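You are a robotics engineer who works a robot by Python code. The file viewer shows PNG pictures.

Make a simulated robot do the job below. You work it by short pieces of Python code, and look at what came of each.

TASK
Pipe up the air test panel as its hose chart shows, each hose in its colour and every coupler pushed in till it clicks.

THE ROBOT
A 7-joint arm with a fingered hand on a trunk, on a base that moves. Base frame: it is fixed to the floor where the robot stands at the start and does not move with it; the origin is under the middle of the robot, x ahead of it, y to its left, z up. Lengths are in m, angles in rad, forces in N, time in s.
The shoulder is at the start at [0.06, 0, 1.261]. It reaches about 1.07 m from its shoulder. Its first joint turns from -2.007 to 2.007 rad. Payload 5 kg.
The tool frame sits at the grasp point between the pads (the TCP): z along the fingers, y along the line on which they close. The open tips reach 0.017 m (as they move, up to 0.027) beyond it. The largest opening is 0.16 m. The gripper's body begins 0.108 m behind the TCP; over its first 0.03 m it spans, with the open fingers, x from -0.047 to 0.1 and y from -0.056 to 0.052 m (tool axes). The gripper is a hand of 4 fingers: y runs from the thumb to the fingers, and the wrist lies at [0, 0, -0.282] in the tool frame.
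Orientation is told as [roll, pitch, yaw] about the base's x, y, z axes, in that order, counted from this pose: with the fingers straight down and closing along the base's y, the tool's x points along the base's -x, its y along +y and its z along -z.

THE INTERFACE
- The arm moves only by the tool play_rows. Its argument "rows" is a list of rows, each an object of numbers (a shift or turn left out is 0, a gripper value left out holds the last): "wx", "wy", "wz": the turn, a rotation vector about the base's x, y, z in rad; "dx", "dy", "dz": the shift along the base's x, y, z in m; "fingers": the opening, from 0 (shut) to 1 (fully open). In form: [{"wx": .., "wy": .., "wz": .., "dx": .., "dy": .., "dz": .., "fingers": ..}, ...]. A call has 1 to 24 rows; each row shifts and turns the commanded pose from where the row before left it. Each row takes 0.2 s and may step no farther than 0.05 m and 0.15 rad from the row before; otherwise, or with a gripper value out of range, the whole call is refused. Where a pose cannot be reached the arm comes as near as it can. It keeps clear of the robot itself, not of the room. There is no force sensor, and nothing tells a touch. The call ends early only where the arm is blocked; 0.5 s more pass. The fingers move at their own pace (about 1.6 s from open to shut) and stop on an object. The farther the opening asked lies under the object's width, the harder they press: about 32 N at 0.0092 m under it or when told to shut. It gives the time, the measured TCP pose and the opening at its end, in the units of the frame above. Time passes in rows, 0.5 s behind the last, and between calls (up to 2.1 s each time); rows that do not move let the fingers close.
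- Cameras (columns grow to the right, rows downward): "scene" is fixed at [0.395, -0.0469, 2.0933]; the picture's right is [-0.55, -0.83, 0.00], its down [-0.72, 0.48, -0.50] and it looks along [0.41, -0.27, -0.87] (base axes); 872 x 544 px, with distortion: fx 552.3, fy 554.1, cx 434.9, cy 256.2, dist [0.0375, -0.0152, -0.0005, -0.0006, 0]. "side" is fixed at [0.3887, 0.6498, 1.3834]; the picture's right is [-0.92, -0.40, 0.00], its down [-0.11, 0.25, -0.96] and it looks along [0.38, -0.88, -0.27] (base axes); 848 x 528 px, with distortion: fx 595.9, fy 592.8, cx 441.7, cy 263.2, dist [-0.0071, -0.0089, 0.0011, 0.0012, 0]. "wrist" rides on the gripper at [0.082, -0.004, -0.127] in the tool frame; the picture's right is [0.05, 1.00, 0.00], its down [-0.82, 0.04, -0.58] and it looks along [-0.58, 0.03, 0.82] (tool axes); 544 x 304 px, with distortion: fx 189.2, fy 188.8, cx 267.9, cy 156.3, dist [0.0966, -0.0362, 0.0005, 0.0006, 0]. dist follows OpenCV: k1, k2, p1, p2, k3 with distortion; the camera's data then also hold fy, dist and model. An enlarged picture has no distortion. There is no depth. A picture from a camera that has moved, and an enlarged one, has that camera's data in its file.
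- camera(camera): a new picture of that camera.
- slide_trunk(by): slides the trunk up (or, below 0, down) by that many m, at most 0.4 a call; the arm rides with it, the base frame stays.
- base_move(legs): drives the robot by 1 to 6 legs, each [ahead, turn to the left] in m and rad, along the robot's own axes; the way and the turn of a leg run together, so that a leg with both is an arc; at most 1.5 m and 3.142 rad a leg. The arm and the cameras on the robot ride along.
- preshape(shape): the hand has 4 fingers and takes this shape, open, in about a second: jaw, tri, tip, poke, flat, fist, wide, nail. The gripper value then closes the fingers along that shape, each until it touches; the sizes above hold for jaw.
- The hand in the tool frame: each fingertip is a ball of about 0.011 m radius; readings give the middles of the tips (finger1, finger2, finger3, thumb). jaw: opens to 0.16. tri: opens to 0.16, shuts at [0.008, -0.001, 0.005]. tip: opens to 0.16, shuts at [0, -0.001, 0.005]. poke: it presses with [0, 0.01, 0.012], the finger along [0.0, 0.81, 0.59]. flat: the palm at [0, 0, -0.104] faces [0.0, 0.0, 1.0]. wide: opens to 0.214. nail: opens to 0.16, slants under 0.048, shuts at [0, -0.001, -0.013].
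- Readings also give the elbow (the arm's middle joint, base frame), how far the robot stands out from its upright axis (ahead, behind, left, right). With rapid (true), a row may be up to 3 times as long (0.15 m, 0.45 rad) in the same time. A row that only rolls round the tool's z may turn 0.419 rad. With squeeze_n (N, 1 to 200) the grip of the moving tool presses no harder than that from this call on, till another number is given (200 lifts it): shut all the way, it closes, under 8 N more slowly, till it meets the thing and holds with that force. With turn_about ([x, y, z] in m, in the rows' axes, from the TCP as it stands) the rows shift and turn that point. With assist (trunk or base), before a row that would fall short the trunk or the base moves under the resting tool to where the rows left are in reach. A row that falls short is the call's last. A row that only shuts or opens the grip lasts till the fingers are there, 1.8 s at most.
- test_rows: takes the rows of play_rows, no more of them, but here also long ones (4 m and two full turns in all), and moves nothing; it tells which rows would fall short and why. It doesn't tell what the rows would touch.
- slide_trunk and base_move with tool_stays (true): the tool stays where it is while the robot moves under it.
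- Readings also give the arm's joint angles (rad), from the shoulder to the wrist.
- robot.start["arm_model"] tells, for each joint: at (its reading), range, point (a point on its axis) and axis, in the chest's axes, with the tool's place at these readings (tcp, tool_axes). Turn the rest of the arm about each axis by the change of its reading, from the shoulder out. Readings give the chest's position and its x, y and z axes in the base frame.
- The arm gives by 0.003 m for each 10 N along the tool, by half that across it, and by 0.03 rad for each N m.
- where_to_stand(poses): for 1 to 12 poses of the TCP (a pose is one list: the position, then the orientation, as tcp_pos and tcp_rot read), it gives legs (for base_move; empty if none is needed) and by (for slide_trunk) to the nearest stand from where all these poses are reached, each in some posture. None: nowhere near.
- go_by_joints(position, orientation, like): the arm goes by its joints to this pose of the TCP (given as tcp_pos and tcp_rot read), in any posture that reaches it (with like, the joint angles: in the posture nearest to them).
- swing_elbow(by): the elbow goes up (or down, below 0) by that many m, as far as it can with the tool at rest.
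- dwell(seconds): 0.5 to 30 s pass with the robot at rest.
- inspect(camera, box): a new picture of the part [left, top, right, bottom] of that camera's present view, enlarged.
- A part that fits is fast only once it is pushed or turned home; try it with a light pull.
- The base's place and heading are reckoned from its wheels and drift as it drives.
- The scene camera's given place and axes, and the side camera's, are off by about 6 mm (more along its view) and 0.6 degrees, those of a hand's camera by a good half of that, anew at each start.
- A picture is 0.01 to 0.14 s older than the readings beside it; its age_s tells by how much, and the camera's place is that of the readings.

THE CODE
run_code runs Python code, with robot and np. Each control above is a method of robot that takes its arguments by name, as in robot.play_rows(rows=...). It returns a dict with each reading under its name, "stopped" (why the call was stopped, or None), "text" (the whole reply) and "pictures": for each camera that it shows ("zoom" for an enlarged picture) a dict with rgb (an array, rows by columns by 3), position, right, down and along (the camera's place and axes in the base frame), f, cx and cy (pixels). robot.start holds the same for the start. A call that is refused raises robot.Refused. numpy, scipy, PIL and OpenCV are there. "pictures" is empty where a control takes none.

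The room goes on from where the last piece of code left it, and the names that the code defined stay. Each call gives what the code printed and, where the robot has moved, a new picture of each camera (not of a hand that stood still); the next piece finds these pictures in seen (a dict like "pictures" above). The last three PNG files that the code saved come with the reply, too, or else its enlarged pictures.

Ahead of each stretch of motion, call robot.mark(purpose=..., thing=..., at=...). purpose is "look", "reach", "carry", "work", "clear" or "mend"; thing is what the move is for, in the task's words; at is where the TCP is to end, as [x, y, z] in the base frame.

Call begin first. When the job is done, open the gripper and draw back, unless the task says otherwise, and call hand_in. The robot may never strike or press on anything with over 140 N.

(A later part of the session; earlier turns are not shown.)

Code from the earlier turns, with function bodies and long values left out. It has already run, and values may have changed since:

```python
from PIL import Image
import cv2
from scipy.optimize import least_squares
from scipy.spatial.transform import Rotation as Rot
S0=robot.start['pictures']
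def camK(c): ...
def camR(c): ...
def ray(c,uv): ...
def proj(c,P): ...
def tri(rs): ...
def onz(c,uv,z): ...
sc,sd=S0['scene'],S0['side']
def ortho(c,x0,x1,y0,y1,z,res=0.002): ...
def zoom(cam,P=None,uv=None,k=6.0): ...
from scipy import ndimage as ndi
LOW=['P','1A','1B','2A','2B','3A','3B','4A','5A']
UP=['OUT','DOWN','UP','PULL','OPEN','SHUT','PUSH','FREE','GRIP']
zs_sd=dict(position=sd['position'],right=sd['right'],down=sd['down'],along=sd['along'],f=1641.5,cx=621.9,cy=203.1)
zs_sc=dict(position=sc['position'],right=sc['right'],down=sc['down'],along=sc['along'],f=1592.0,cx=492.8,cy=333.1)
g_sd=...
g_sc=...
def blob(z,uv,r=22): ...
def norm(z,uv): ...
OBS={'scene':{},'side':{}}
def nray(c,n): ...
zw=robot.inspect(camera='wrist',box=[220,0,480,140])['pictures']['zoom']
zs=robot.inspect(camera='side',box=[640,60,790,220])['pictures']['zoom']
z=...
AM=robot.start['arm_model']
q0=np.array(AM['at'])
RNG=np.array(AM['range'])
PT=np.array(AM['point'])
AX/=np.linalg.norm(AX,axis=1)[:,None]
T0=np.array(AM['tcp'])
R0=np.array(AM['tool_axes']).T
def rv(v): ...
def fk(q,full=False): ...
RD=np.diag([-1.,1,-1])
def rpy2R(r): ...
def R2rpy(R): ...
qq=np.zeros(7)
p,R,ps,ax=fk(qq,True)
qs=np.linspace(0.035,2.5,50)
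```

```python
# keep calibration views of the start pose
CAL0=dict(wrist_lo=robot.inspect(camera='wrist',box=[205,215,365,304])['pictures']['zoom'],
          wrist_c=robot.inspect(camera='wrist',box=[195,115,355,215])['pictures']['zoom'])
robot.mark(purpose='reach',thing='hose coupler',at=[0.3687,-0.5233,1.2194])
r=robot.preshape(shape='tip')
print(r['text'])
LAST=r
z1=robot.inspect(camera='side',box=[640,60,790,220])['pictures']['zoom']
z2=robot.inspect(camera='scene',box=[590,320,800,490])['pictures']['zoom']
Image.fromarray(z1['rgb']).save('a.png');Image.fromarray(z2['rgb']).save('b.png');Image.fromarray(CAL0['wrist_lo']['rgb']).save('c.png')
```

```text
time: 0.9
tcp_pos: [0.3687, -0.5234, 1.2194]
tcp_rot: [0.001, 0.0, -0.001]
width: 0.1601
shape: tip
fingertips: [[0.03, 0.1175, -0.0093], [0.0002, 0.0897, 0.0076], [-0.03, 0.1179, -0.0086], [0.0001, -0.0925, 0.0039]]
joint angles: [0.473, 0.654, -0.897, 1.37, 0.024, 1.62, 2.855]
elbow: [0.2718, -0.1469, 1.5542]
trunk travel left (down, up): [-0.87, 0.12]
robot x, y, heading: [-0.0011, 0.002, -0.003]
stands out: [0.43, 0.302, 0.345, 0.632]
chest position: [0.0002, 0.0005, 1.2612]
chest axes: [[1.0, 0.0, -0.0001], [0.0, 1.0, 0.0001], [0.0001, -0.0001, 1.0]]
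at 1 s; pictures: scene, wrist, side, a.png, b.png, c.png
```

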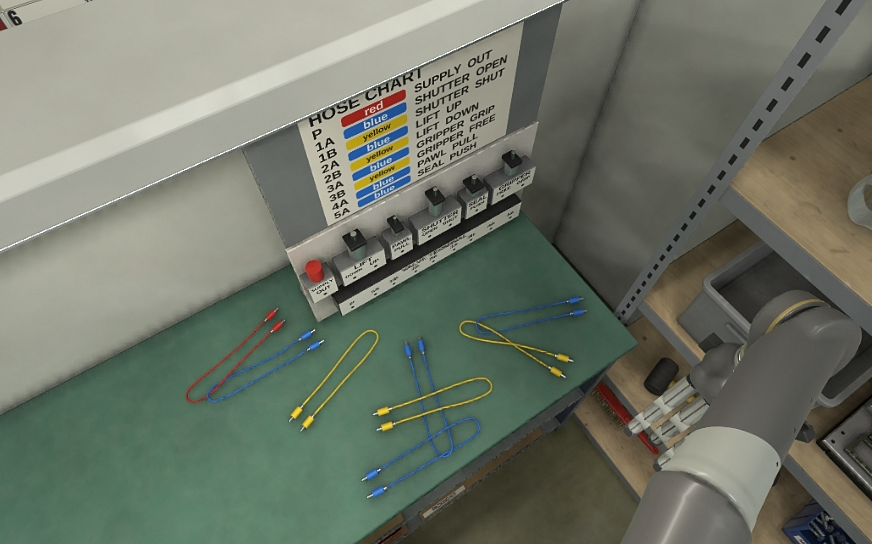

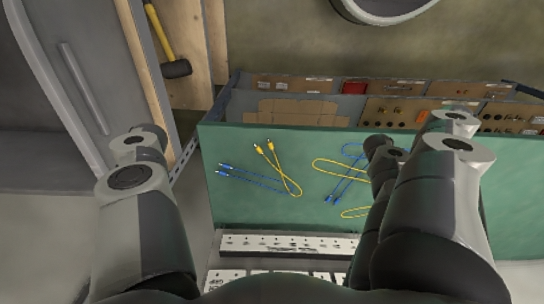

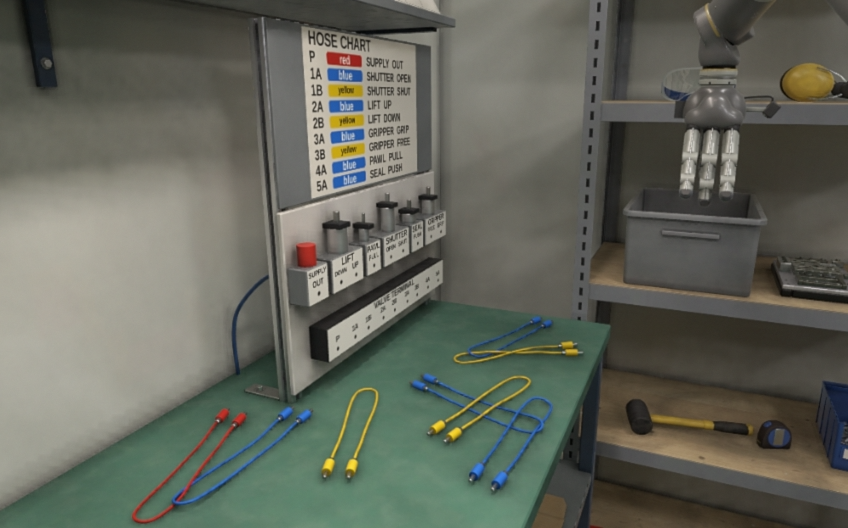

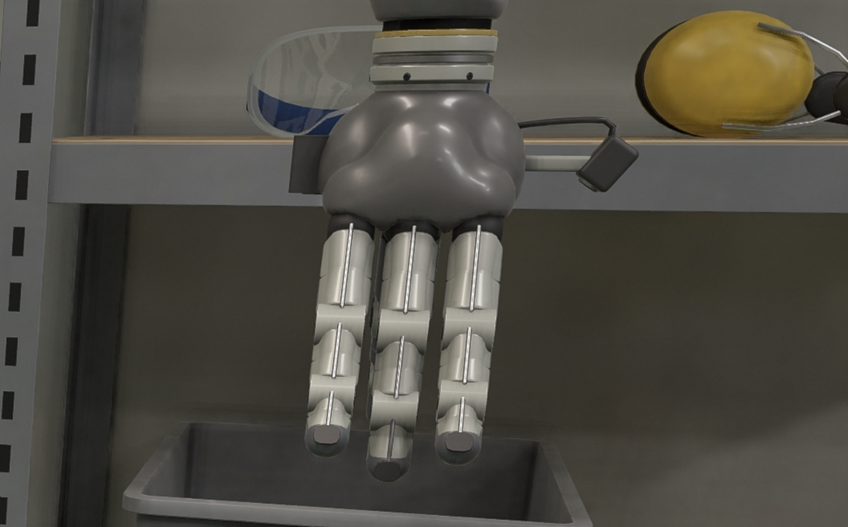

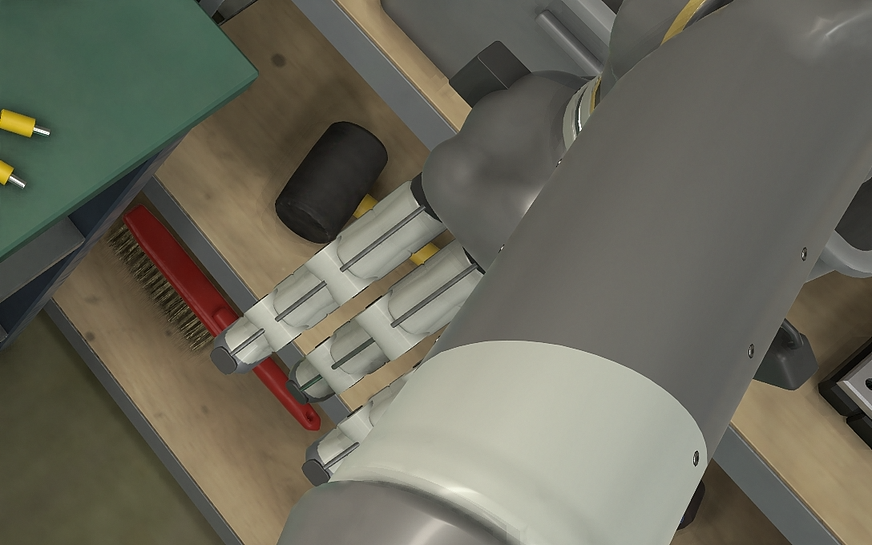

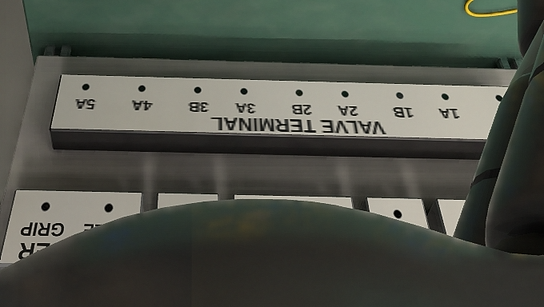

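```python
CUR=dict(seen)
def onx(c,uv,x):
    o,v=ray(c,uv);return o+v*(x-o[0])/v[0]
def ony(c,uv,y):
    o,v=ray(c,uv);return o+v*(y-o[1])/v[1]
# blocks on the face plane (side zoom 003)
for n,uv in [('term TL',(309,385)),('term BL',(313,476)),('term TR',(624,192)),('term BR',(625,258)),('sup TL',(250,219)),('sup BL',(255,322)),('sup TR',(305,199)),('grip TR',(633,56)),('grip BR',(633,124)),('shut TL',(461,130)),('lift TL',(316,197))]:
    print(n,onx(zs_sd,uv,0.9435))
print('term back',ony(zs_sd,(257,379),-0.15),'board',ony(zs_sd,(178,68),-0.10))
# post of the right shelf: intersect two vertical planes
def vert(c1,uv1,c2,uv2):
    o1,v1=ray(c1,uv1);o2,v2=ray(c2,uv2)
    t=np.linalg.solve(np.array([v1[:2],-v2[:2]]).T,(o2-o1)[:2]);return (o1+t[0]*v1),(o2+t[1]*v2)
print('post',vert(sc,(700,215),sd,(590,200)))
print('wall corner',vert(sc,(590,170),sd,(440,200)))
# overhead shelf front edge (line along y)
def hor(c1,uv1,c2,uv2):
    o1,v1=ray(c1,uv1);o2,v2=ray(c2,uv2)
    t=np.linalg.solve(np.array([v1[[0,2]],-v2[[0,2]]]).T,(o2-o1)[[0,2]]);return (o1+t[0]*v1),(o2+t[1]*v2)
print('overhead',hor(sc,(243,146),sd,(455,27)))
o1=ortho(sc,0.5,1.2,-0.72,0.28,0.872,0.001)
Image.fromarray(o1).save('o.png')
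```

```text
term TL [ 0.9435 -0.1396  1.001 ]
term BL [ 0.9435 -0.1385  0.9402]
term TR [ 0.9435 -0.6279  1.002 ]
term BR [ 0.9435 -0.6302  0.9404]
sup TL [ 0.9435 -0.0911  1.1207]
sup BL [ 0.9435 -0.0896  1.0588]
sup TR [ 0.9435 -0.1461  1.1186]
grip TR [ 0.9435 -0.6474  1.1199]
grip BR [ 0.9435 -0.6477  1.0591]
shut TL [ 0.9435 -0.3392  1.1198]
lift TL [ 0.9435 -0.1577  1.1169]
term back [ 0.9901 -0.15    0.9937] board [ 0.9937 -0.1     1.2029]
post (array([ 0.6545, -0.9451,  1.0378]), array([ 0.6545, -0.9451,  1.1179]))
wall corner (array([ 1.3554, -1.5511,  0.0505]), array([ 1.3554, -1.5511,  0.9763]))
overhead (array([ 0.9362, -0.1059,  1.5365]), array([ 0.9362, -0.681 ,  1.5365]))
at 1 s; pictures: o.png
```

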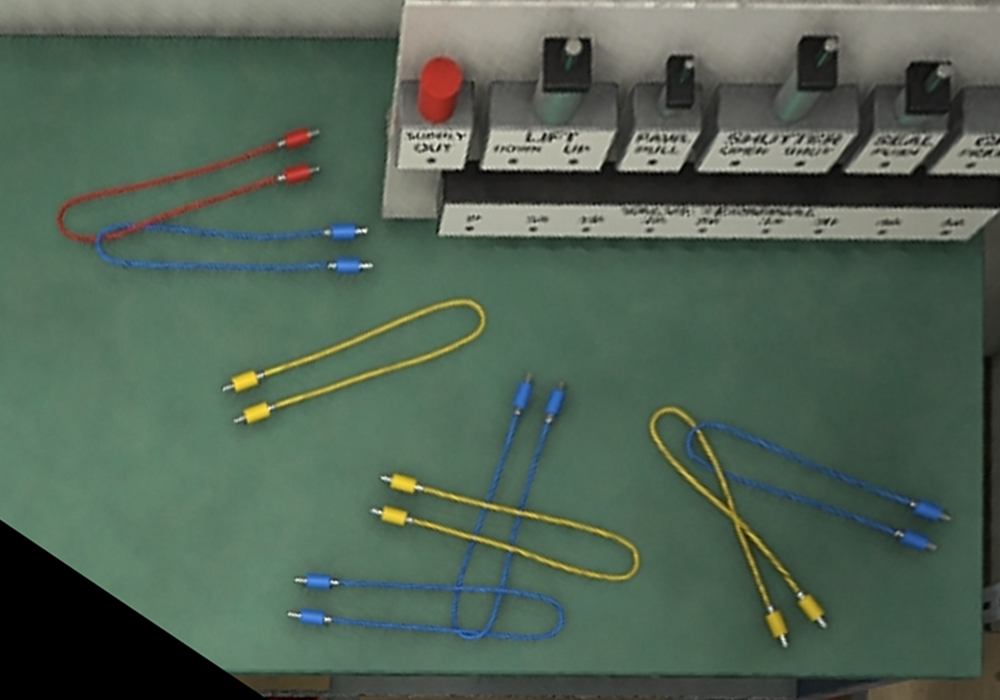

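```python
CAL0['side_hand']=z1;CAL0['scene_hand']=z2;CAL0['state']=LAST
def show(r,full=False):
    print('t',r['time'],'stop',r['stopped'],'tcp',np.array(r['tcp_pos']),'rot',np.array(r['tcp_rot']),'w',r['width'])
    print(' tips',np.array(r['fingertips']).tolist());print(' q',r['joint angles'],'elbow',r['elbow'],'chest',r['chest position'])
    if full or r['stopped']: print(r['text'])
robot.mark(purpose='reach',thing='blue hose coupler',at=[0.56,-0.523,1.219])
r=robot.base_move(legs=[[0.19,0.0]]);LAST=r
show(r,True)
```

```text
t 3.1 stop None tcp [ 0.5618 -0.5229  1.2207] rot [0.001 0.    0.001] w 0.1601
 tips [[0.0294, 0.1252, -0.0154], [0.0002, 0.0897, 0.0076], [-0.0299, 0.1246, -0.0151], [0.0001, -0.0925, 0.0039]]
 q [0.471, 0.654, -0.897, 1.37, 0.024, 1.62, 2.855] elbow [0.4628, -0.1438, 1.5527] chest [0.1916, -0.0001, 1.2615]
time: 3.1
tcp_pos: [0.5618, -0.5229, 1.2207]
tcp_rot: [0.001, 0.0, 0.001]
width: 0.1601
shape: tip
fingertips: [[0.0294, 0.1252, -0.0154], [0.0002, 0.0897, 0.0076], [-0.0299, 0.1246, -0.0151], [0.0001, -0.0925, 0.0039]]
joint angles: [0.471, 0.654, -0.897, 1.37, 0.024, 1.62, 2.855]
elbow: [0.4628, -0.1438, 1.5527]
trunk travel left (down, up): [-0.87, 0.12]
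robot x, y, heading: [0.19, 0.0003, 0.003]
stands out: [0.43, 0.302, 0.345, 0.632]
chest position: [0.1916, -0.0001, 1.2615]
chest axes: [[1.0, 0.0024, -0.0003], [-0.0024, 1.0, 0.0001], [0.0003, -0.0001, 1.0]]
at 3 s; pictures: scene, wrist, side
```

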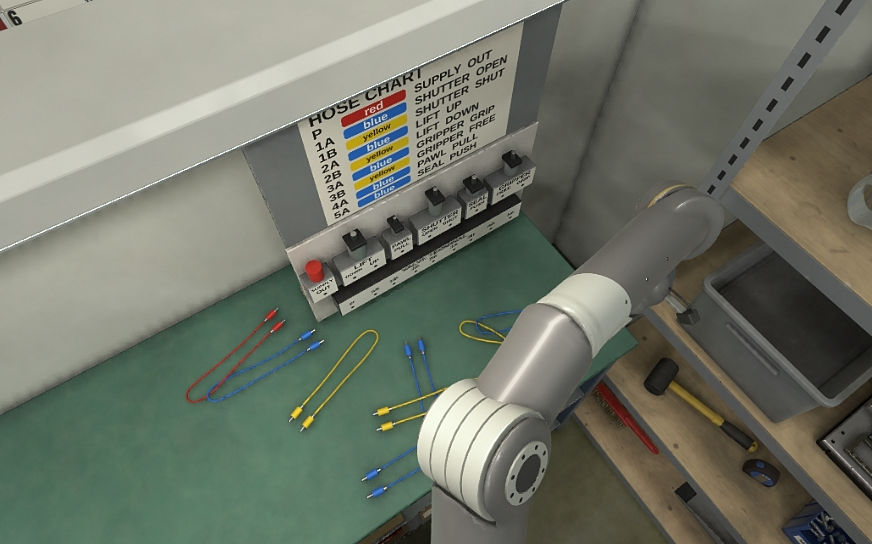

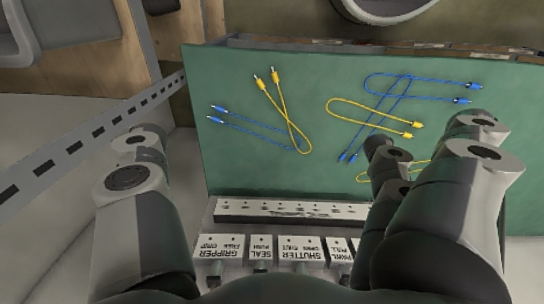

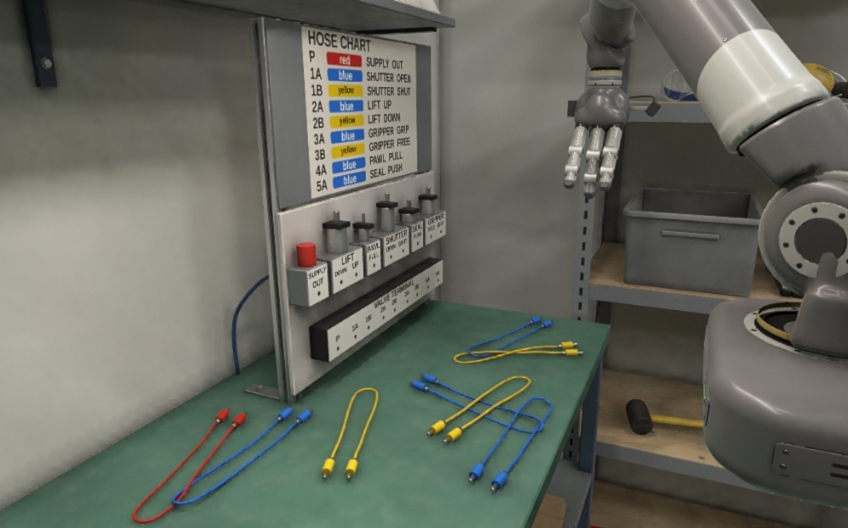

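```python
CUR=dict(seen)
CAL1=dict(state=LAST,w=CUR['wrist'])
def camtool(st,c):
    R=rpy2R(st['tcp_rot']);return R.T@(c['position']-np.array(st['tcp_pos'])),(camR(c)@R)
print(camtool(robot.start,S0['wrist']));print(camtool(LAST,CUR['wrist']))
a=robot.inspect(camera='wrist',box=[384,40,544,250])['pictures']['zoom']
b=robot.inspect(camera='wrist',box=[190,190,380,290])['pictures']['zoom']
c=zoom('side',uv=(592,165));CAL1['side_hand']=c
print({k:v for k,v in c.items() if k!='rgb'})
```

```text
(array([ 0.0814, -0.0051, -0.1296]), array([[ 0.0519,  0.9987,  0.0006],
       [-0.8162,  0.0427, -0.5763],
       [-0.5755,  0.0294,  0.8173]]))
(array([ 0.0821, -0.005 , -0.1277]), array([[ 0.0545,  0.9985,  0.0019],
       [-0.8159,  0.0456, -0.5764],
       [-0.5757,  0.0298,  0.8171]]))
{'position': array([0.3887, 0.6498, 1.3834]), 'right': array([-0.9167, -0.3995,  0.    ]), 'down': array([-0.1081,  0.2481, -0.9627]), 'along': array([ 0.3846, -0.8825, -0.2706]), 'f': 3535.5, 'cx': -468.3, 'cy': 849.8, 'age_s': 0.063}
at 3 s; pictures: 066_zoom.png, 067_zoom.png, 068_zoom.png
```

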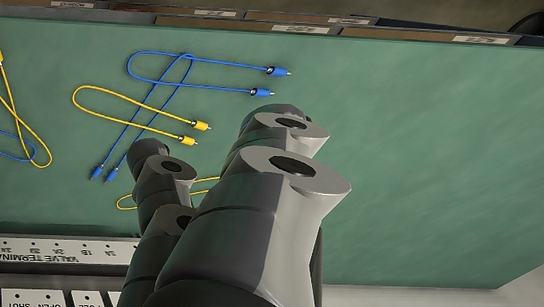

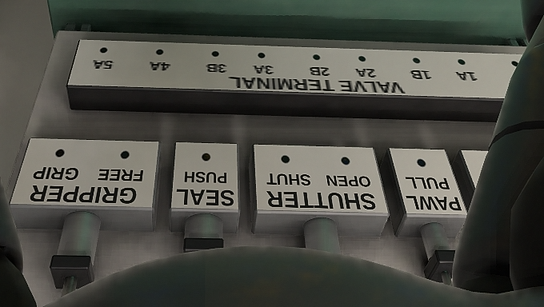

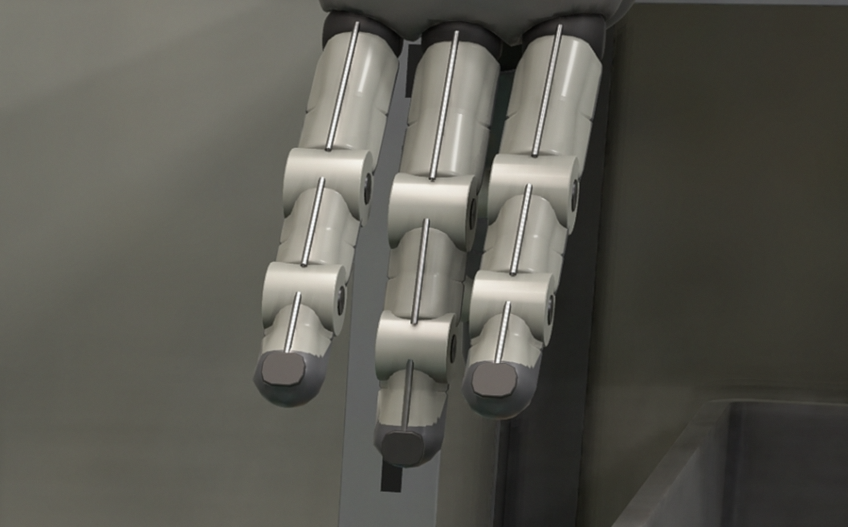

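```python
CAL1['holes']=b
o=ortho(CUR['wrist'],0.3,1.3,-0.9,1.2,0.865,0.0025)
Image.fromarray(o).save('o.png')
a=robot.inspect(camera='wrist',box=[0,30,230,304])['pictures']['zoom']
Image.fromarray(a['rgb']).resize((1088,614)).save('a.png')
a=zoom('side',uv=(255,350),k=4)
Image.fromarray(a['rgb']).save('b.png')
```

```text
at 3 s; pictures: o.png, a.png, b.png
```

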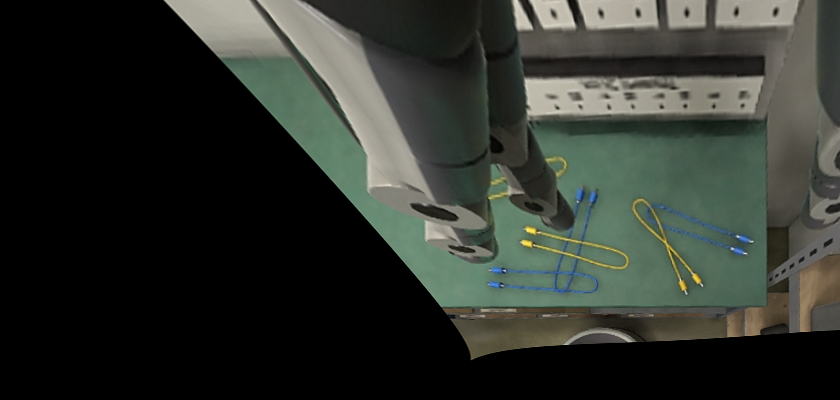

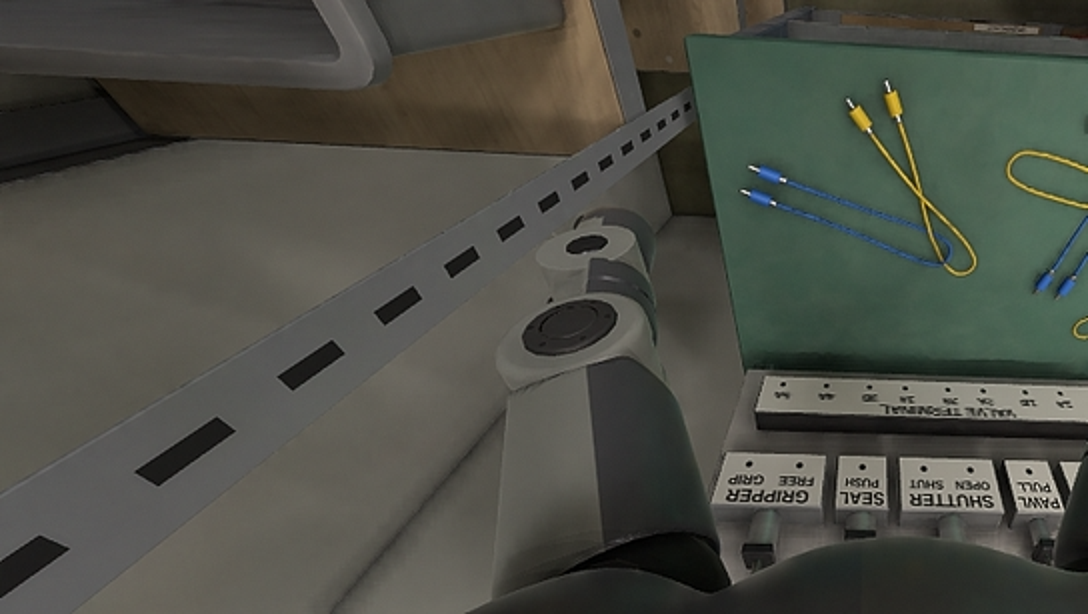

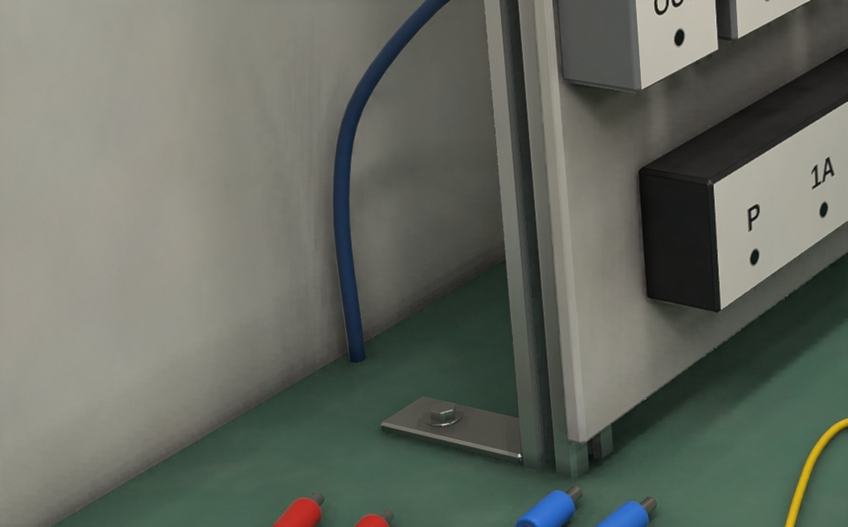

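```python
def cmask(rgb,col):
    h=cv2.cvtColor(rgb,cv2.COLOR_RGB2HSV).astype(int);H,S,V=h[...,0],h[...,1],h[...,2]
    if col=='B': return (H>98)&(H<118)&(S>120)&(V>50)
    if col=='Y': return (H>18)&(H<33)&(S>140)&(V>60)
    if col=='R': return ((H<8)|(H>172))&(S>130)&(V>45)
def sleeve_px(z,uv,col,dist):
    m=cmask(z['rgb'],col).astype(np.uint8)
    d=0.015*z['f']/dist
    k=max(3,int(d*0.42))|1
    m2=cv2.morphologyEx(m,cv2.MORPH_OPEN,cv2.getStructuringElement(cv2.MORPH_ELLIPSE,(k,k)))
    lab,n=ndi.label(m2)
    if n==0: return None
    cs=np.array(ndi.center_of_mass(m2,lab,range(1,n+1)))[:,::-1]
    i=np.argmin(np.linalg.norm(cs-uv,axis=1))
    reg=ndi.binary_dilation(lab==i+1,iterations=max(1,k//3))&(m>0)
    hull=cv2.convexHull(np.argwhere(reg)[:,::-1].astype(np.int32));M=cv2.moments(hull)
    return np.array([M['m10']/M['m00'],M['m01']/M['m00']]),hull[:,0]
CP={'Rf':(1.062,-0.018),'Rn':(1.026,-0.017),'BLf':(0.968,-0.063),'BLn':(0.935,-0.067),'YLf':(0.819,0.035),'YLn':(0.787,0.023),'YCf':(0.717,-0.123),'YCn':(0.684,-0.114),'BFf':(0.619,-0.039),'BFn':(0.583,-0.032),'BCl':(0.805,-0.243),'BCr':(0.797,-0.275),'YRl':(0.576,-0.496),'YRr':(0.592,-0.53),'BRf':(0.689,-0.649),'BRn':(0.659,-0.635)}
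# scene: visible ones now, the others from the start picture
for n,p in CP.items():
    P=np.array([*p,0.872])
    if n[:2] in('YR','BR'): z=S0['scene']
    else: z=zoom('scene',P)
    q,_=sleeve_px(z,proj(z,P)[0],n[0],1.3);OBS['scene'][n]=norm(z,q)
gs={'Rf':(222,415),'Rn':(239,419),'BLf':(285,414),'BLn':(304,416),'YLf':(328,467),'YLn':(352,467),'YCf':(437,428),'YCn':(454,435),'BFf':(477,472),'BFn':(499,481),'BCl':(419,385),'BCr':(430,379),'YRl':(571,353),'YRr':(567,345),'BRf':(535,320),'BRn':(546,324)}
for n,uv in gs.items():
    z=zoom('side',uv=uv);o,v=ray(sd,uv)
    q,_=sleeve_px(z,proj(z,o+v)[0],n[0],np.linalg.norm(np.array([*CP[n],.87])-o));OBS['side'][n]=norm(z,q)
    print(n,tri([nray(sc,OBS['scene'][n]),nray(sd,OBS['side'][n])])[0],q-proj(z,o+v)[0])
WV=[]  # wrist views: dict(cam,obs,base)
o={}
for n,uv in zip(['5A','4A','3B','3A','2B','2A','1B','1A','GRIP','FREE','PULL'],[(85,87),(142,89),(197,90),(244,91),(299,93),(345,94),(399,95),(444,97),(45,206),(108,208),(398,214)]):
    q,a=blob(CAL0['wrist_lo'],uv,r=7);o[n]=norm(CAL0['wrist_lo'],q)
WV.append(dict(cam=S0['wrist'],obs=o,base=0,st=robot.start))
o={}
for n,uv in zip(['5A','4A','3B','3A','2B','2A','1B','1A','GRIP','FREE','PUSH','SHUT','OPEN','PULL'],[(103,50),(159,52),(215,54),(261,55),(316,57),(362,59),(416,60),(461,62),(59,153),(124,154),(206,157),(286,159),(345,160),(421,162)]):
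    q,a=blob(CAL1['holes'],uv,r=7);o[n]=norm(CAL1['holes'],q)
for n in ['YCf','YCn','BFf','BFn','BCl','BCr','YRl','YRr','BRf','BRn']:
    P=np.array([*CP[n],0.872]);z=zoom('wrist',P)
    q,_=sleeve_px(z,proj(z,P)[0],n[0],(P-z['position'])@z['along']);o[n]=norm(z,q);print(n,q-proj(z,P)[0])
WV.append(dict(cam=CUR['wrist'],obs=o,base=1,st=LAST))
Image.fromarray(z['rgb']).save('a.png')
```

```text
Rf [ 1.067  -0.0137  0.8715] [4.5702 0.9963]
Rn [ 1.0315 -0.014   0.8719] [4.0529 2.4387]
BLf [ 0.9743 -0.0606  0.8715] [ 5.5401 -3.5376]
BLn [ 0.9404 -0.0652  0.8718] [2.3181 0.6901]
YLf [0.8245 0.0375 0.8725] [ 2.3882 -1.1168]
YLn [0.7929 0.0256 0.8728] [-1.5718  2.321 ]
YCf [ 0.7236 -0.1216  0.8724] [ 3.8518 -4.7751]
YCn [ 0.6914 -0.1121  0.8727] [ 0.4225 -3.1278]
BFf [ 0.6256 -0.0366  0.8733] [ 0.1786 -4.1829]
BFn [ 0.59   -0.0305  0.8736] [ 4.7553 -6.5742]
BCl [ 0.8129 -0.2402  0.8708] [-1.7744  2.9534]
BCr [ 0.8057 -0.2725  0.8709] [-3.1653 -1.3875]
YRl [ 0.5861 -0.4947  0.8737] [ 1.5503 -5.4088]
YRr [ 0.6026 -0.5298  0.8718] [-0.0391  2.1266]
BRf [ 0.7004 -0.6461  0.8725] [6.1229 0.5341]
BRn [ 0.6708 -0.6333  0.8725] [ 6.6592 -1.1359]
YCf [-24.8574   8.5253]
YCn [-26.8439  11.7733]
BFf [-29.9808  10.384 ]
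BFn [-34.6282  12.8298]
BCl [-20.1173   7.7911]
BCr [-20.3818   9.2334]
YRl [-26.9828  27.1316]
YRr [-25.1022  28.4733]
BRf [-12.5336  26.7885]
BRn [-15.0873  29.1299]
at 3 s; pictures: a.png
```

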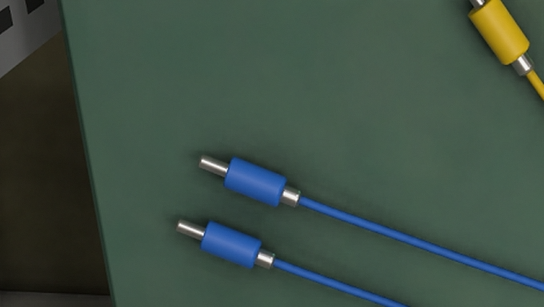

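```python
def adj(c,d,local=False):
    R=camR(c);p=np.array(c['position'],float)
    if local: p=p+R.T@d[:3];R=rv(d[3:])@R
    else: p=p+d[:3];R=R@rv(d[3:]).T
    e=dict(c);e.update(position=p,right=R[0],down=R[1],along=R[2]);return e
def pn(c,P):
    X=(np.atleast_2d(P)-c['position'])@np.array([c['right'],c['down'],c['along']]).T;return X[:,:2]/X[:,2:]
def tipsW(st): return np.array(st['tcp_pos'])+np.array(st['fingertips'])@rpy2R(st['tcp_rot']).T
ANCH=[]  # (cam, world point, normalized obs, base)
T=tipsW(CAL1['state'])
for i,uv in ((2,(289.5,372)),(1,(408.5,433)),(0,(499.5,381))): ANCH.append(('side',T[i],norm(CAL1['side_hand'],uv),1))
T=tipsW(CAL0['state'])
for i,uv in ((2,(327,436)),(1,(388.5,461)),(0,(458.5,442))): ANCH.append(('side',T[i],norm(CAL0['side_hand'],uv),0))
HN=LOW+UP;CN=list(CP)
def unpack(x):
    d=dict(sc=x[:6],sd=x[6:12],m=x[12:18],b=x[18:21]);k=21
    px,yaw,zl,zu,zt,xu=x[k:k+6];k+=6
    ys=x[k:k+18];k+=18
    P={n:np.array([px+yaw*(y+0.4)+(xu if n in UP else 0),y,zl if n in LOW else zu]) for n,y in zip(HN,ys)}
    for n in CN: P[n]=np.array([x[k],x[k+1],zt]);k+=2
    d['P']=P;d['w']=x[k:].reshape(-1,6);d['misc']=(px,yaw,zl,zu,zt,xu);return d
def b0(P,b): return (rv([0,0,b[2]])@P.T).T+np.array([b[0],b[1],0])
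def res(x):
    d=unpack(x);P=d['P'];r=[]
    C={'scene':adj(sc,d['sc']),'side':adj(sd,d['sd'])}
    for cam in C:
        for n,o in OBS[cam].items(): r+=list((pn(C[cam],P[n])[0]-o)/(0.00015 if n in HN else 0.0007))
    for v,dw in zip(WV,d['w']):
        c=adj(adj(v['cam'],d['m'],True),dw)
        for n,o in v['obs'].items():
            Q=P[n] if v['base'] else b0(P[n],-d['b'])
            r+=list((pn(c,Q)[0]-o)/(0.0006 if n in HN else 0.0015))
        r+=list(dw/np.array([.0008]*3+[.0015]*3))
    for cam,Q,o,bs in ANCH:
        r+=list((pn(C[cam],Q if bs else b0(Q,d['b']))[0]-o)/0.0012)
    r+=list(d['sc']/np.array([.007]*3+[.01]*3))+list(d['sd']/np.array([.007]*3+[.01]*3))+list(d['m']/np.array([.0035]*3+[.006]*3))+list(d['b']/np.array([.003,.003,.004]))
    r.append(d['misc'][5]/0.001)
    return np.array(r)
def runBA():
    global BA,SC,SD,HP
    x=np.concatenate([np.zeros(21),[0.943,0,0.946,1.064,0.872,0],[tri([nray(sc,OBS['scene'][n]),nray(sd,OBS['side'][n])])[0][1] for n in HN],np.ravel([CP[n] for n in CN]),np.zeros(6*len(WV))])
    s=least_squares(res,x,x_scale=0.003,loss='soft_l1',f_scale=2)
    BA=unpack(s.x);SC=adj(sc,BA['sc']);SD=adj(sd,BA['sd']);HP=BA['P']
    cov=np.linalg.inv(s.jac.T@s.jac);sg=np.sqrt(np.diag(cov))
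    print('rms',np.sqrt(np.mean(s.fun**2)),'max',np.abs(s.fun).max())
    for k in('sc','sd','m','b','w'):print(k,BA[k])
    print('misc',np.array(BA['misc']),sg[21:27],'sg y',sg[27],'sg m',sg[12:18])
    return s
s=runBA()
for n in HN+CN: print(n,HP[n])
```

```text
rms 0.3695149790444135 max 1.3812353211524813
sc [ 0.0039  0.0042 -0.0027 -0.0086 -0.0056  0.0045]
sd [-0.0047  0.0013 -0.0009  0.0011 -0.0016 -0.0044]
m [-0.0001 -0.0018  0.0014  0.0038  0.0005 -0.0041]
b [ 0.0008 -0.0013  0.0026]
w [[-0.0003  0.0001 -0.0002 -0.0003  0.0006  0.0005]
 [ 0.0002 -0.0001  0.0001  0.0005 -0.0008 -0.0007]]
misc [0.9483 0.0003 0.9436 1.0634 0.8667 0.    ] [0.0023 0.0039 0.0019 0.0014 0.0021 0.0002] sg y 0.003331111373236685 sg m [0.0031 0.0015 0.0011 0.0022 0.0027 0.0033]
P [ 0.9484 -0.1844  0.9436]
1A [ 0.9484 -0.2444  0.9436]
1B [ 0.9484 -0.2943  0.9436]
2A [ 0.9483 -0.3543  0.9436]
2B [ 0.9483 -0.4043  0.9436]
3A [ 0.9483 -0.4644  0.9436]
3B [ 0.9483 -0.5145  0.9436]
4A [ 0.9483 -0.5745  0.9436]
5A [ 0.9483 -0.6346  0.9436]
OUT [ 0.9485 -0.1373  1.0634]
DOWN [ 0.9484 -0.2061  1.0634]
UP [ 0.9484 -0.2572  1.0634]
PULL [ 0.9484 -0.3242  1.0634]
OPEN [ 0.9484 -0.3941  1.0634]
SHUT [ 0.9484 -0.4492  1.0634]
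PUSH [ 0.9483 -0.5213  1.0634]
FREE [ 0.9483 -0.5945  1.0634]
GRIP [ 0.9483 -0.6525  1.0634]
Rf [ 1.0741 -0.0204  0.8667]
Rn [ 1.0384 -0.0208  0.8667]
BLf [ 0.9806 -0.0674  0.8667]
BLn [ 0.9465 -0.0722  0.8667]
YLf [0.8299 0.0311 0.8667]
YLn [0.7982 0.0191 0.8667]
YCf [ 0.728  -0.1285  0.8667]
YCn [ 0.6957 -0.119   0.8667]
BFf [ 0.6294 -0.0432  0.8667]
BFn [ 0.5935 -0.037   0.8667]
BCl [ 0.8178 -0.248   0.8667]
BCr [ 0.8105 -0.2804  0.8667]
YRl [ 0.5895 -0.5049  0.8667]
YRr [ 0.6061 -0.5391  0.8667]
BRf [ 0.7051 -0.6569  0.8667]
BRn [ 0.6751 -0.6436  0.8667]
at 3 s; pictures: none, as the robot has not moved
```

```python
D=np.radians
def RB(th): return np.array([[np.cos(th),0,np.sin(th)],[0,-1,0],[np.sin(th),0,-np.cos(th)]])
def Rg(psi,th,rho): return rv([0,0,psi])@rv([-rho,0,0])@RB(th)
def angles(R):
    # inverse of Rg
    y=-R[:,1];psi=np.arctan2(-y[0],y[1]);rho=-np.arcsin(y[2])
    M=(rv([0,0,psi])@rv([-rho,0,0])).T@R
    return np.array([psi,np.arctan2(M[0,2],-M[2,2]),rho])
def state(): return np.array(LAST['tcp_pos']),rpy2R(LAST['tcp_rot'])
def torows(poses,p=None,R=None):
    if p is None: p,R=CMD
    rows=[]
    for P,Q,f in poses:
        w=Rot.from_matrix(Q@R.T).as_rotvec();d=P-p
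        row=dict(dx=float(d[0]),dy=float(d[1]),dz=float(d[2]),wx=float(w[0]),wy=float(w[1]),wz=float(w[2]))
        if f is not None: row['fingers']=float(f)
        rows.append(row);p,R=P,Q
    return rows
from scipy.interpolate import PchipInterpolator
def path(way,vmax=0.045,wmax=0.14,ease=(2,3),f=None,f0=None):
    """way: list of (pos, (psi,theta,rho)), the first is the start. Smooth rows."""
    X=np.array([[*p,*a] for p,a in way],float)
    dl=np.maximum(np.linalg.norm(np.diff(X[:,:3],axis=0),axis=1)/vmax,np.linalg.norm(np.diff(X[:,3:],axis=0),axis=1)/wmax)
    t=np.r_[0,np.cumsum(np.maximum(dl,1e-3)**0.75)]
    sp=PchipInterpolator(t,X);u=np.linspace(0,t[-1],400);Y=sp(u)
    Rs=Rot.from_matrix([Rg(*y[3:]) for y in Y])
    c=np.maximum(np.linalg.norm(np.diff(Y[:,:3],axis=0),axis=1)/vmax,(Rs[1:]*Rs[:-1].inv()).magnitude()/wmax)
    s=np.r_[0,np.cumsum(c+1e-9)];n=1
    while True:
        i=np.arange(n);v=np.minimum(1,np.minimum((i+1)/(ease[0]+1),(n-i)/(ease[1]+1)))
        if v.sum()>=s[-1]: break
        n+=1
    ss=np.cumsum(v)/v.sum()*s[-1];Z=sp(np.interp(ss,s,u))
    return [(z[:3],Rg(*z[3:]),f) for z in Z]
def play(poses,test=False,**kw):
    global CMD,LAST,CUR
    if test:
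        r=robot.test_rows(rows=torows(poses[::int(np.ceil(len(poses)/23))]+[poses[-1]]));print(r['text']);return r
    for i in range(0,len(poses),24):
        ch=poses[i:i+24]
        r=robot.play_rows(rows=torows(ch),**kw);LAST=r;CMD=(ch[-1][0],ch[-1][1])
        if r['stopped']:
            print('STOPPED',r['text']);CMD=state();break
    return r
def here(near=0.0):
    a=angles(CMD[1]);a[0]+=2*np.pi*np.round((near-a[0])/(2*np.pi));return (CMD[0].copy(),a)
CMD=state()
print(angles(CMD[1]))
TH=D(48);RHO=D(4)
# own IK for planning
def ik(p,R,q,chest,qref=None,it=200):
    q=np.array(q,float);p=p-chest
    for _ in range(it):
        P,Q,ps,ax=fk(q,True)
        e=np.r_[p-P,0.3*Rot.from_matrix(R@Q.T).as_rotvec()]
        if np.linalg.norm(e)<1e-4: break
        J=np.vstack([np.cross(ax,P-ps).T,0.3*ax.T])
        dq=J.T@np.linalg.solve(J@J.T+1e-4*np.eye(6),e)
        q=np.clip(q+dq*min(1,0.2/np.abs(dq).max()),RNG[:,0],RNG[:,1])
    return q,np.linalg.norm(e)
def sim(poses,q=None,chest=None,every=4):
    q=LAST['joint angles'] if q is None else q
    chest=np.array(LAST['chest position']) if chest is None else chest
    for i,(p,R,f) in enumerate(poses):
        q,e=ik(p,R,q,chest)
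        if i%every==0 or i==len(poses)-1 or e>1e-3: print(i,np.round(q,2),round(e,4),'elbow',np.round(fk(q,True)[2][3]+chest,2),'wrist',np.round(p-0.282*R[:,2],2))
    return q
tgt=np.array([0.765,-0.233,0.945])
ps=path([(CMD[0]-[0,0,.12],(-np.pi,0,0)),(np.array([0.68,-0.36,1.04]),(D(-95),D(22),D(2))),(tgt,(D(-16),TH,RHO))],f=0.1375,ease=(1,2),wmax=0.148)
print(len(ps));q=sim(ps,chest=np.array(LAST['chest position'])-[0,0,.12])
```

```text
[-3.1406 -0.      0.001 ]
22
0 [ 0.45  0.65 -0.88  1.38  0.    1.61  2.82] 0.0 elbow [ 0.47 -0.14  1.43] wrist [ 0.57 -0.51  1.38]
4 [ 0.26  0.58 -0.8   1.5  -0.16  1.46  2.58] 0.0 elbow [ 0.47 -0.09  1.45] wrist [ 0.65 -0.43  1.36]
8 [ 0.04  0.49 -0.74  1.7  -0.29  1.16  2.46] 0.0 elbow [ 0.46 -0.04  1.47] wrist [ 0.7  -0.31  1.32]
12 [-0.16  0.38 -0.71  1.97 -0.43  0.72  2.45] 0.0 elbow [0.43 0.   1.49] wrist [ 0.68 -0.21  1.28]
16 [-0.37  0.37 -0.83  2.24 -0.64  0.11  2.6 ] 0.0 elbow [0.42 0.03 1.49] wrist [ 0.63 -0.15  1.21]
20 [-0.44  0.6  -0.99  2.4  -0.48 -0.74  2.57] 0.0 elbow [0.48 0.07 1.45] wrist [ 0.57 -0.16  1.14]
21 [-0.42  0.62 -0.98  2.4  -0.46 -0.81  2.56] 0.0 elbow [0.49 0.07 1.44] wrist [ 0.57 -0.16  1.13]
at 3 s; pictures: none, as the robot has not moved
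```

```python
ps=path([(CMD[0],(-np.pi,0,0)),(np.array([0.70,-0.38,1.09]),(D(-95),D(22),D(2))),(tgt,(D(-16),TH,RHO))],f=0.1375,ease=(1,2),wmax=0.148)
print(len(ps));q=sim(ps)
r=robot.test_rows(rows=torows(ps));print(r['text']);print(r.keys())
```

```text
22
0 [ 0.45  0.66 -0.88  1.38  0.01  1.61  2.82] 0.0 elbow [ 0.47 -0.14  1.55] wrist [ 0.57 -0.52  1.5 ]
4 [ 0.3   0.66 -0.77  1.46 -0.1   1.42  2.59] 0.0 elbow [ 0.49 -0.1   1.55] wrist [ 0.67 -0.44  1.45]
8 [ 0.11  0.63 -0.7   1.66 -0.17  1.06  2.46] 0.0 elbow [ 0.5  -0.05  1.56] wrist [ 0.72 -0.33  1.39]
12 [-0.07  0.58 -0.66  1.94 -0.25  0.53  2.44] 0.0 elbow [ 0.49 -0.01  1.57] wrist [ 0.7  -0.22  1.31]
16 [-0.26  0.67 -0.73  2.21 -0.27 -0.18  2.52] 0.0 elbow [0.51 0.04 1.55] wrist [ 0.64 -0.16  1.23]
20 [-0.23  0.9  -0.71  2.34 -0.1  -0.99  2.48] 0.0 elbow [0.57 0.05 1.48] wrist [ 0.57 -0.16  1.14]
21 [-0.21  0.93 -0.7   2.34 -0.09 -1.07  2.47] 0.0 elbow [0.58 0.04 1.47] wrist [ 0.57 -0.16  1.13]
every row is in reach
fingertips at the last pose, as now bent (base frame): [[0.74, -0.353, 0.986], [0.745, -0.321, 0.947], [0.701, -0.345, 0.941], [0.793, -0.145, 0.936]]
dict_keys(['stopped', 'text', 'every row is in reach', 'fingertips at the last pose, as now bent (base frame)', 'pictures'])
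at 3 s; pictures: scene, wrist, side
```

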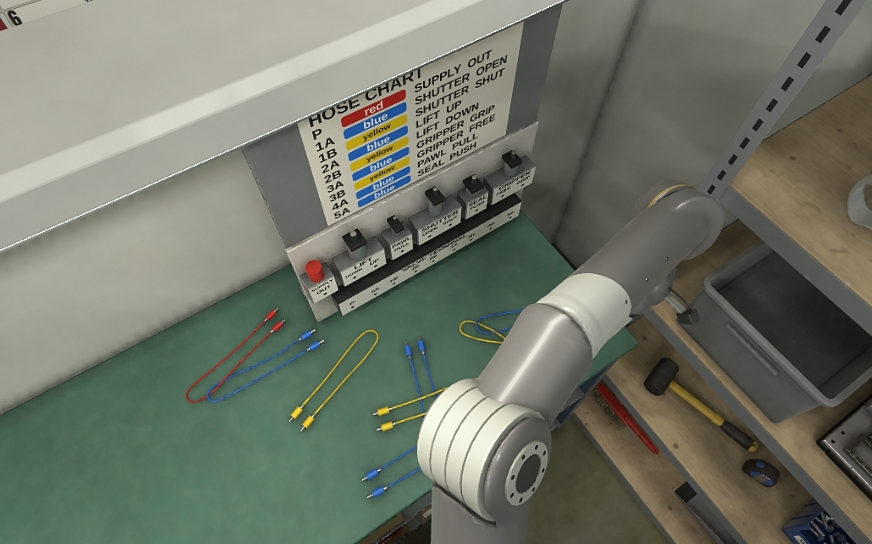

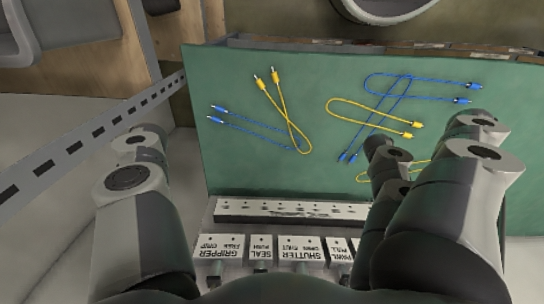

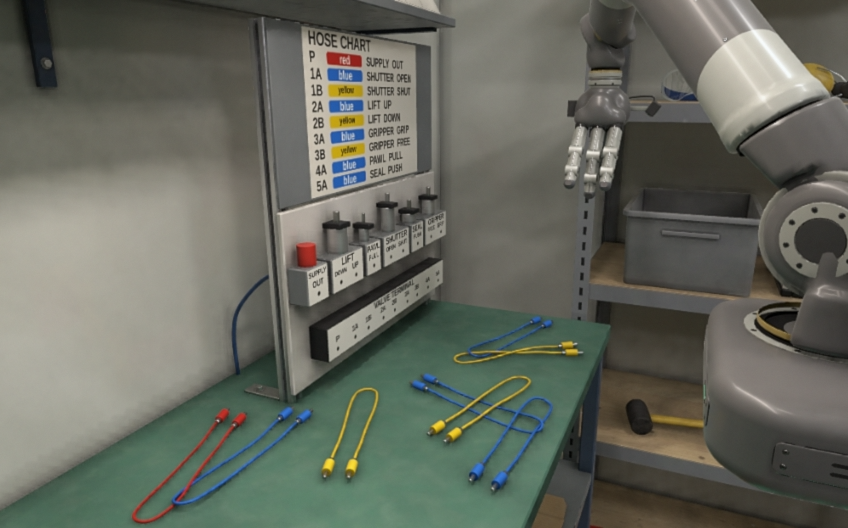

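```python
tgt=np.array([0.782,-0.238,0.912])
ps=path([(CMD[0],(-np.pi,0,0)),(np.array([0.70,-0.38,1.09]),(D(-95),D(22),D(2))),(tgt,(D(-16),TH,RHO))],f=0.1375,ease=(1,3),wmax=0.148)
print(len(ps))
robot.mark(purpose='reach',thing='blue hose coupler',at=[0.81,-0.246,0.875])
r=play(ps);show(r);print(CMD[0],R2rpy(CMD[1]))
```

```text
23
t 8.1 stop None tcp [ 0.781  -0.2368  0.9118] rot [0.104 0.832 2.941] w 0.0232
 tips [[0.0294, 0.1252, -0.0154], [0.0003, 0.0208, 0.0061], [-0.0299, 0.1246, -0.0151], [-0.0003, -0.0222, 0.0043]]
 q [-0.178, 1.016, -0.651, 2.258, -0.038, -1.072, 2.468] elbow [0.5979, 0.0377, 1.4408] chest [0.1904, 0.0004, 1.2623]
[ 0.782 -0.238  0.912] [0.1041 0.8351 2.9397]
at 8 s; pictures: scene, wrist, side
```

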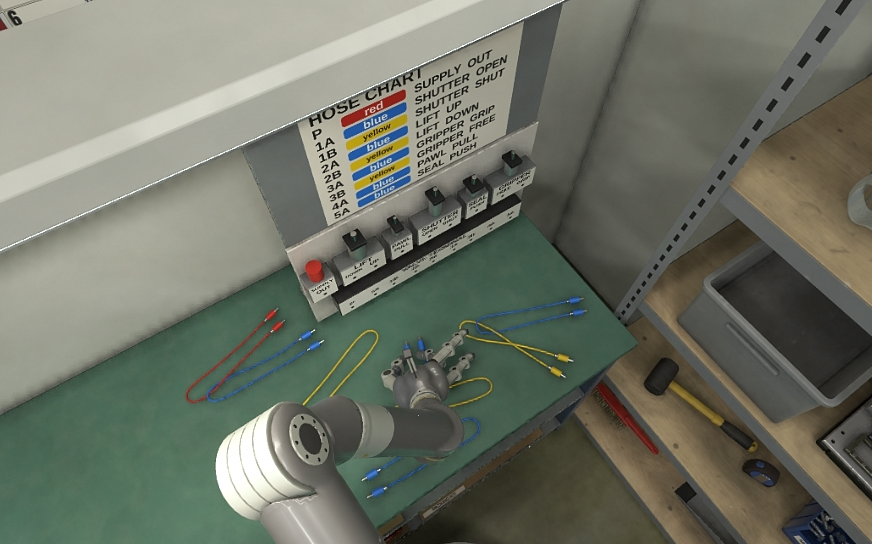

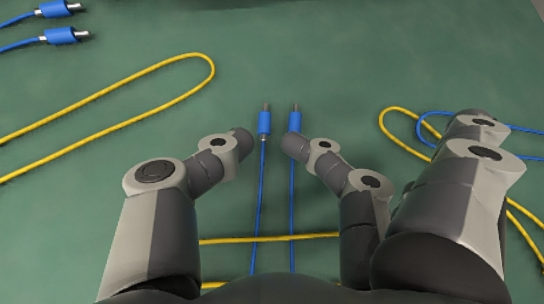

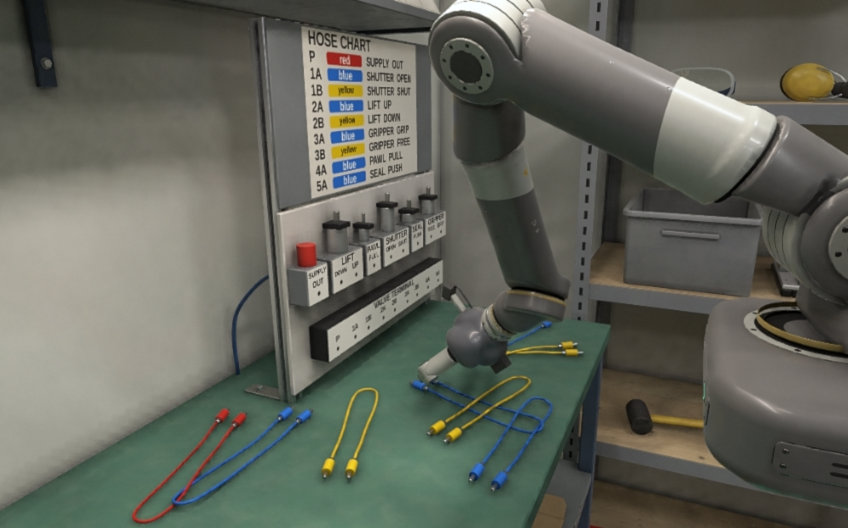

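```python
CUR=dict(seen)
def fix(z,cam):
    if cam=='wrist': return adj(z,BA['m'],True)
    return adj(z,BA['sc' if cam=='scene' else 'sd'])
def Z(cam,P,k=6.0):
    uv=proj(fix(CUR[cam],cam),P)[0]
    return fix(zoom(cam,uv=uv,k=k),cam)
def draw(z,pts=(),balls=(),name='a.png',s=1,lines=()):
    im=cv2.resize(z['rgb'],None,fx=s,fy=s,interpolation=cv2.INTER_CUBIC).copy()
    def px(P): return (proj(z,P)[0]+0.5)*s-0.5
    for P in pts:
        u=px(P);cv2.drawMarker(im,tuple(int(round(a)) for a in u),(255,0,255),cv2.MARKER_CROSS,9,1)
    for P,rad in balls:
        u=px(P);d=(P-z['position'])@z['along']
        cv2.circle(im,tuple(int(a*16) for a in u),int(rad*z['f']/d*s*16),(0,255,0),1,cv2.LINE_AA,4)
    for A,B in lines:
        cv2.line(im,tuple(int(a*16) for a in px(A)),tuple(int(a*16) for a in px(B)),(255,0,255),1,cv2.LINE_AA,4)
    if name: Image.fromarray(im).save(name)
    return im
T=tipsW(LAST)
zw=Z('wrist',(T[1]+T[3])/2,4);zs=Z('side',(T[1]+T[3])/2+[-0.02,0,0.01],5)
draw(zw,[HP['BCl'],HP['BCr']],[(t,0.011) for t in T],'a.png',2)
draw(zs,[HP['BCl'],HP['BCr']],[(t,0.011) for t in T],'b.png',1)
print(camtool(LAST,CUR['wrist']))
```

```text
(array([ 0.0829, -0.0038, -0.1281]), array([[ 0.0519,  0.9986, -0.0014],
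       [-0.8159,  0.0416, -0.5767],
       [-0.5758,  0.0311,  0.817 ]]))
at 8 s; pictures: a.png, b.png
```

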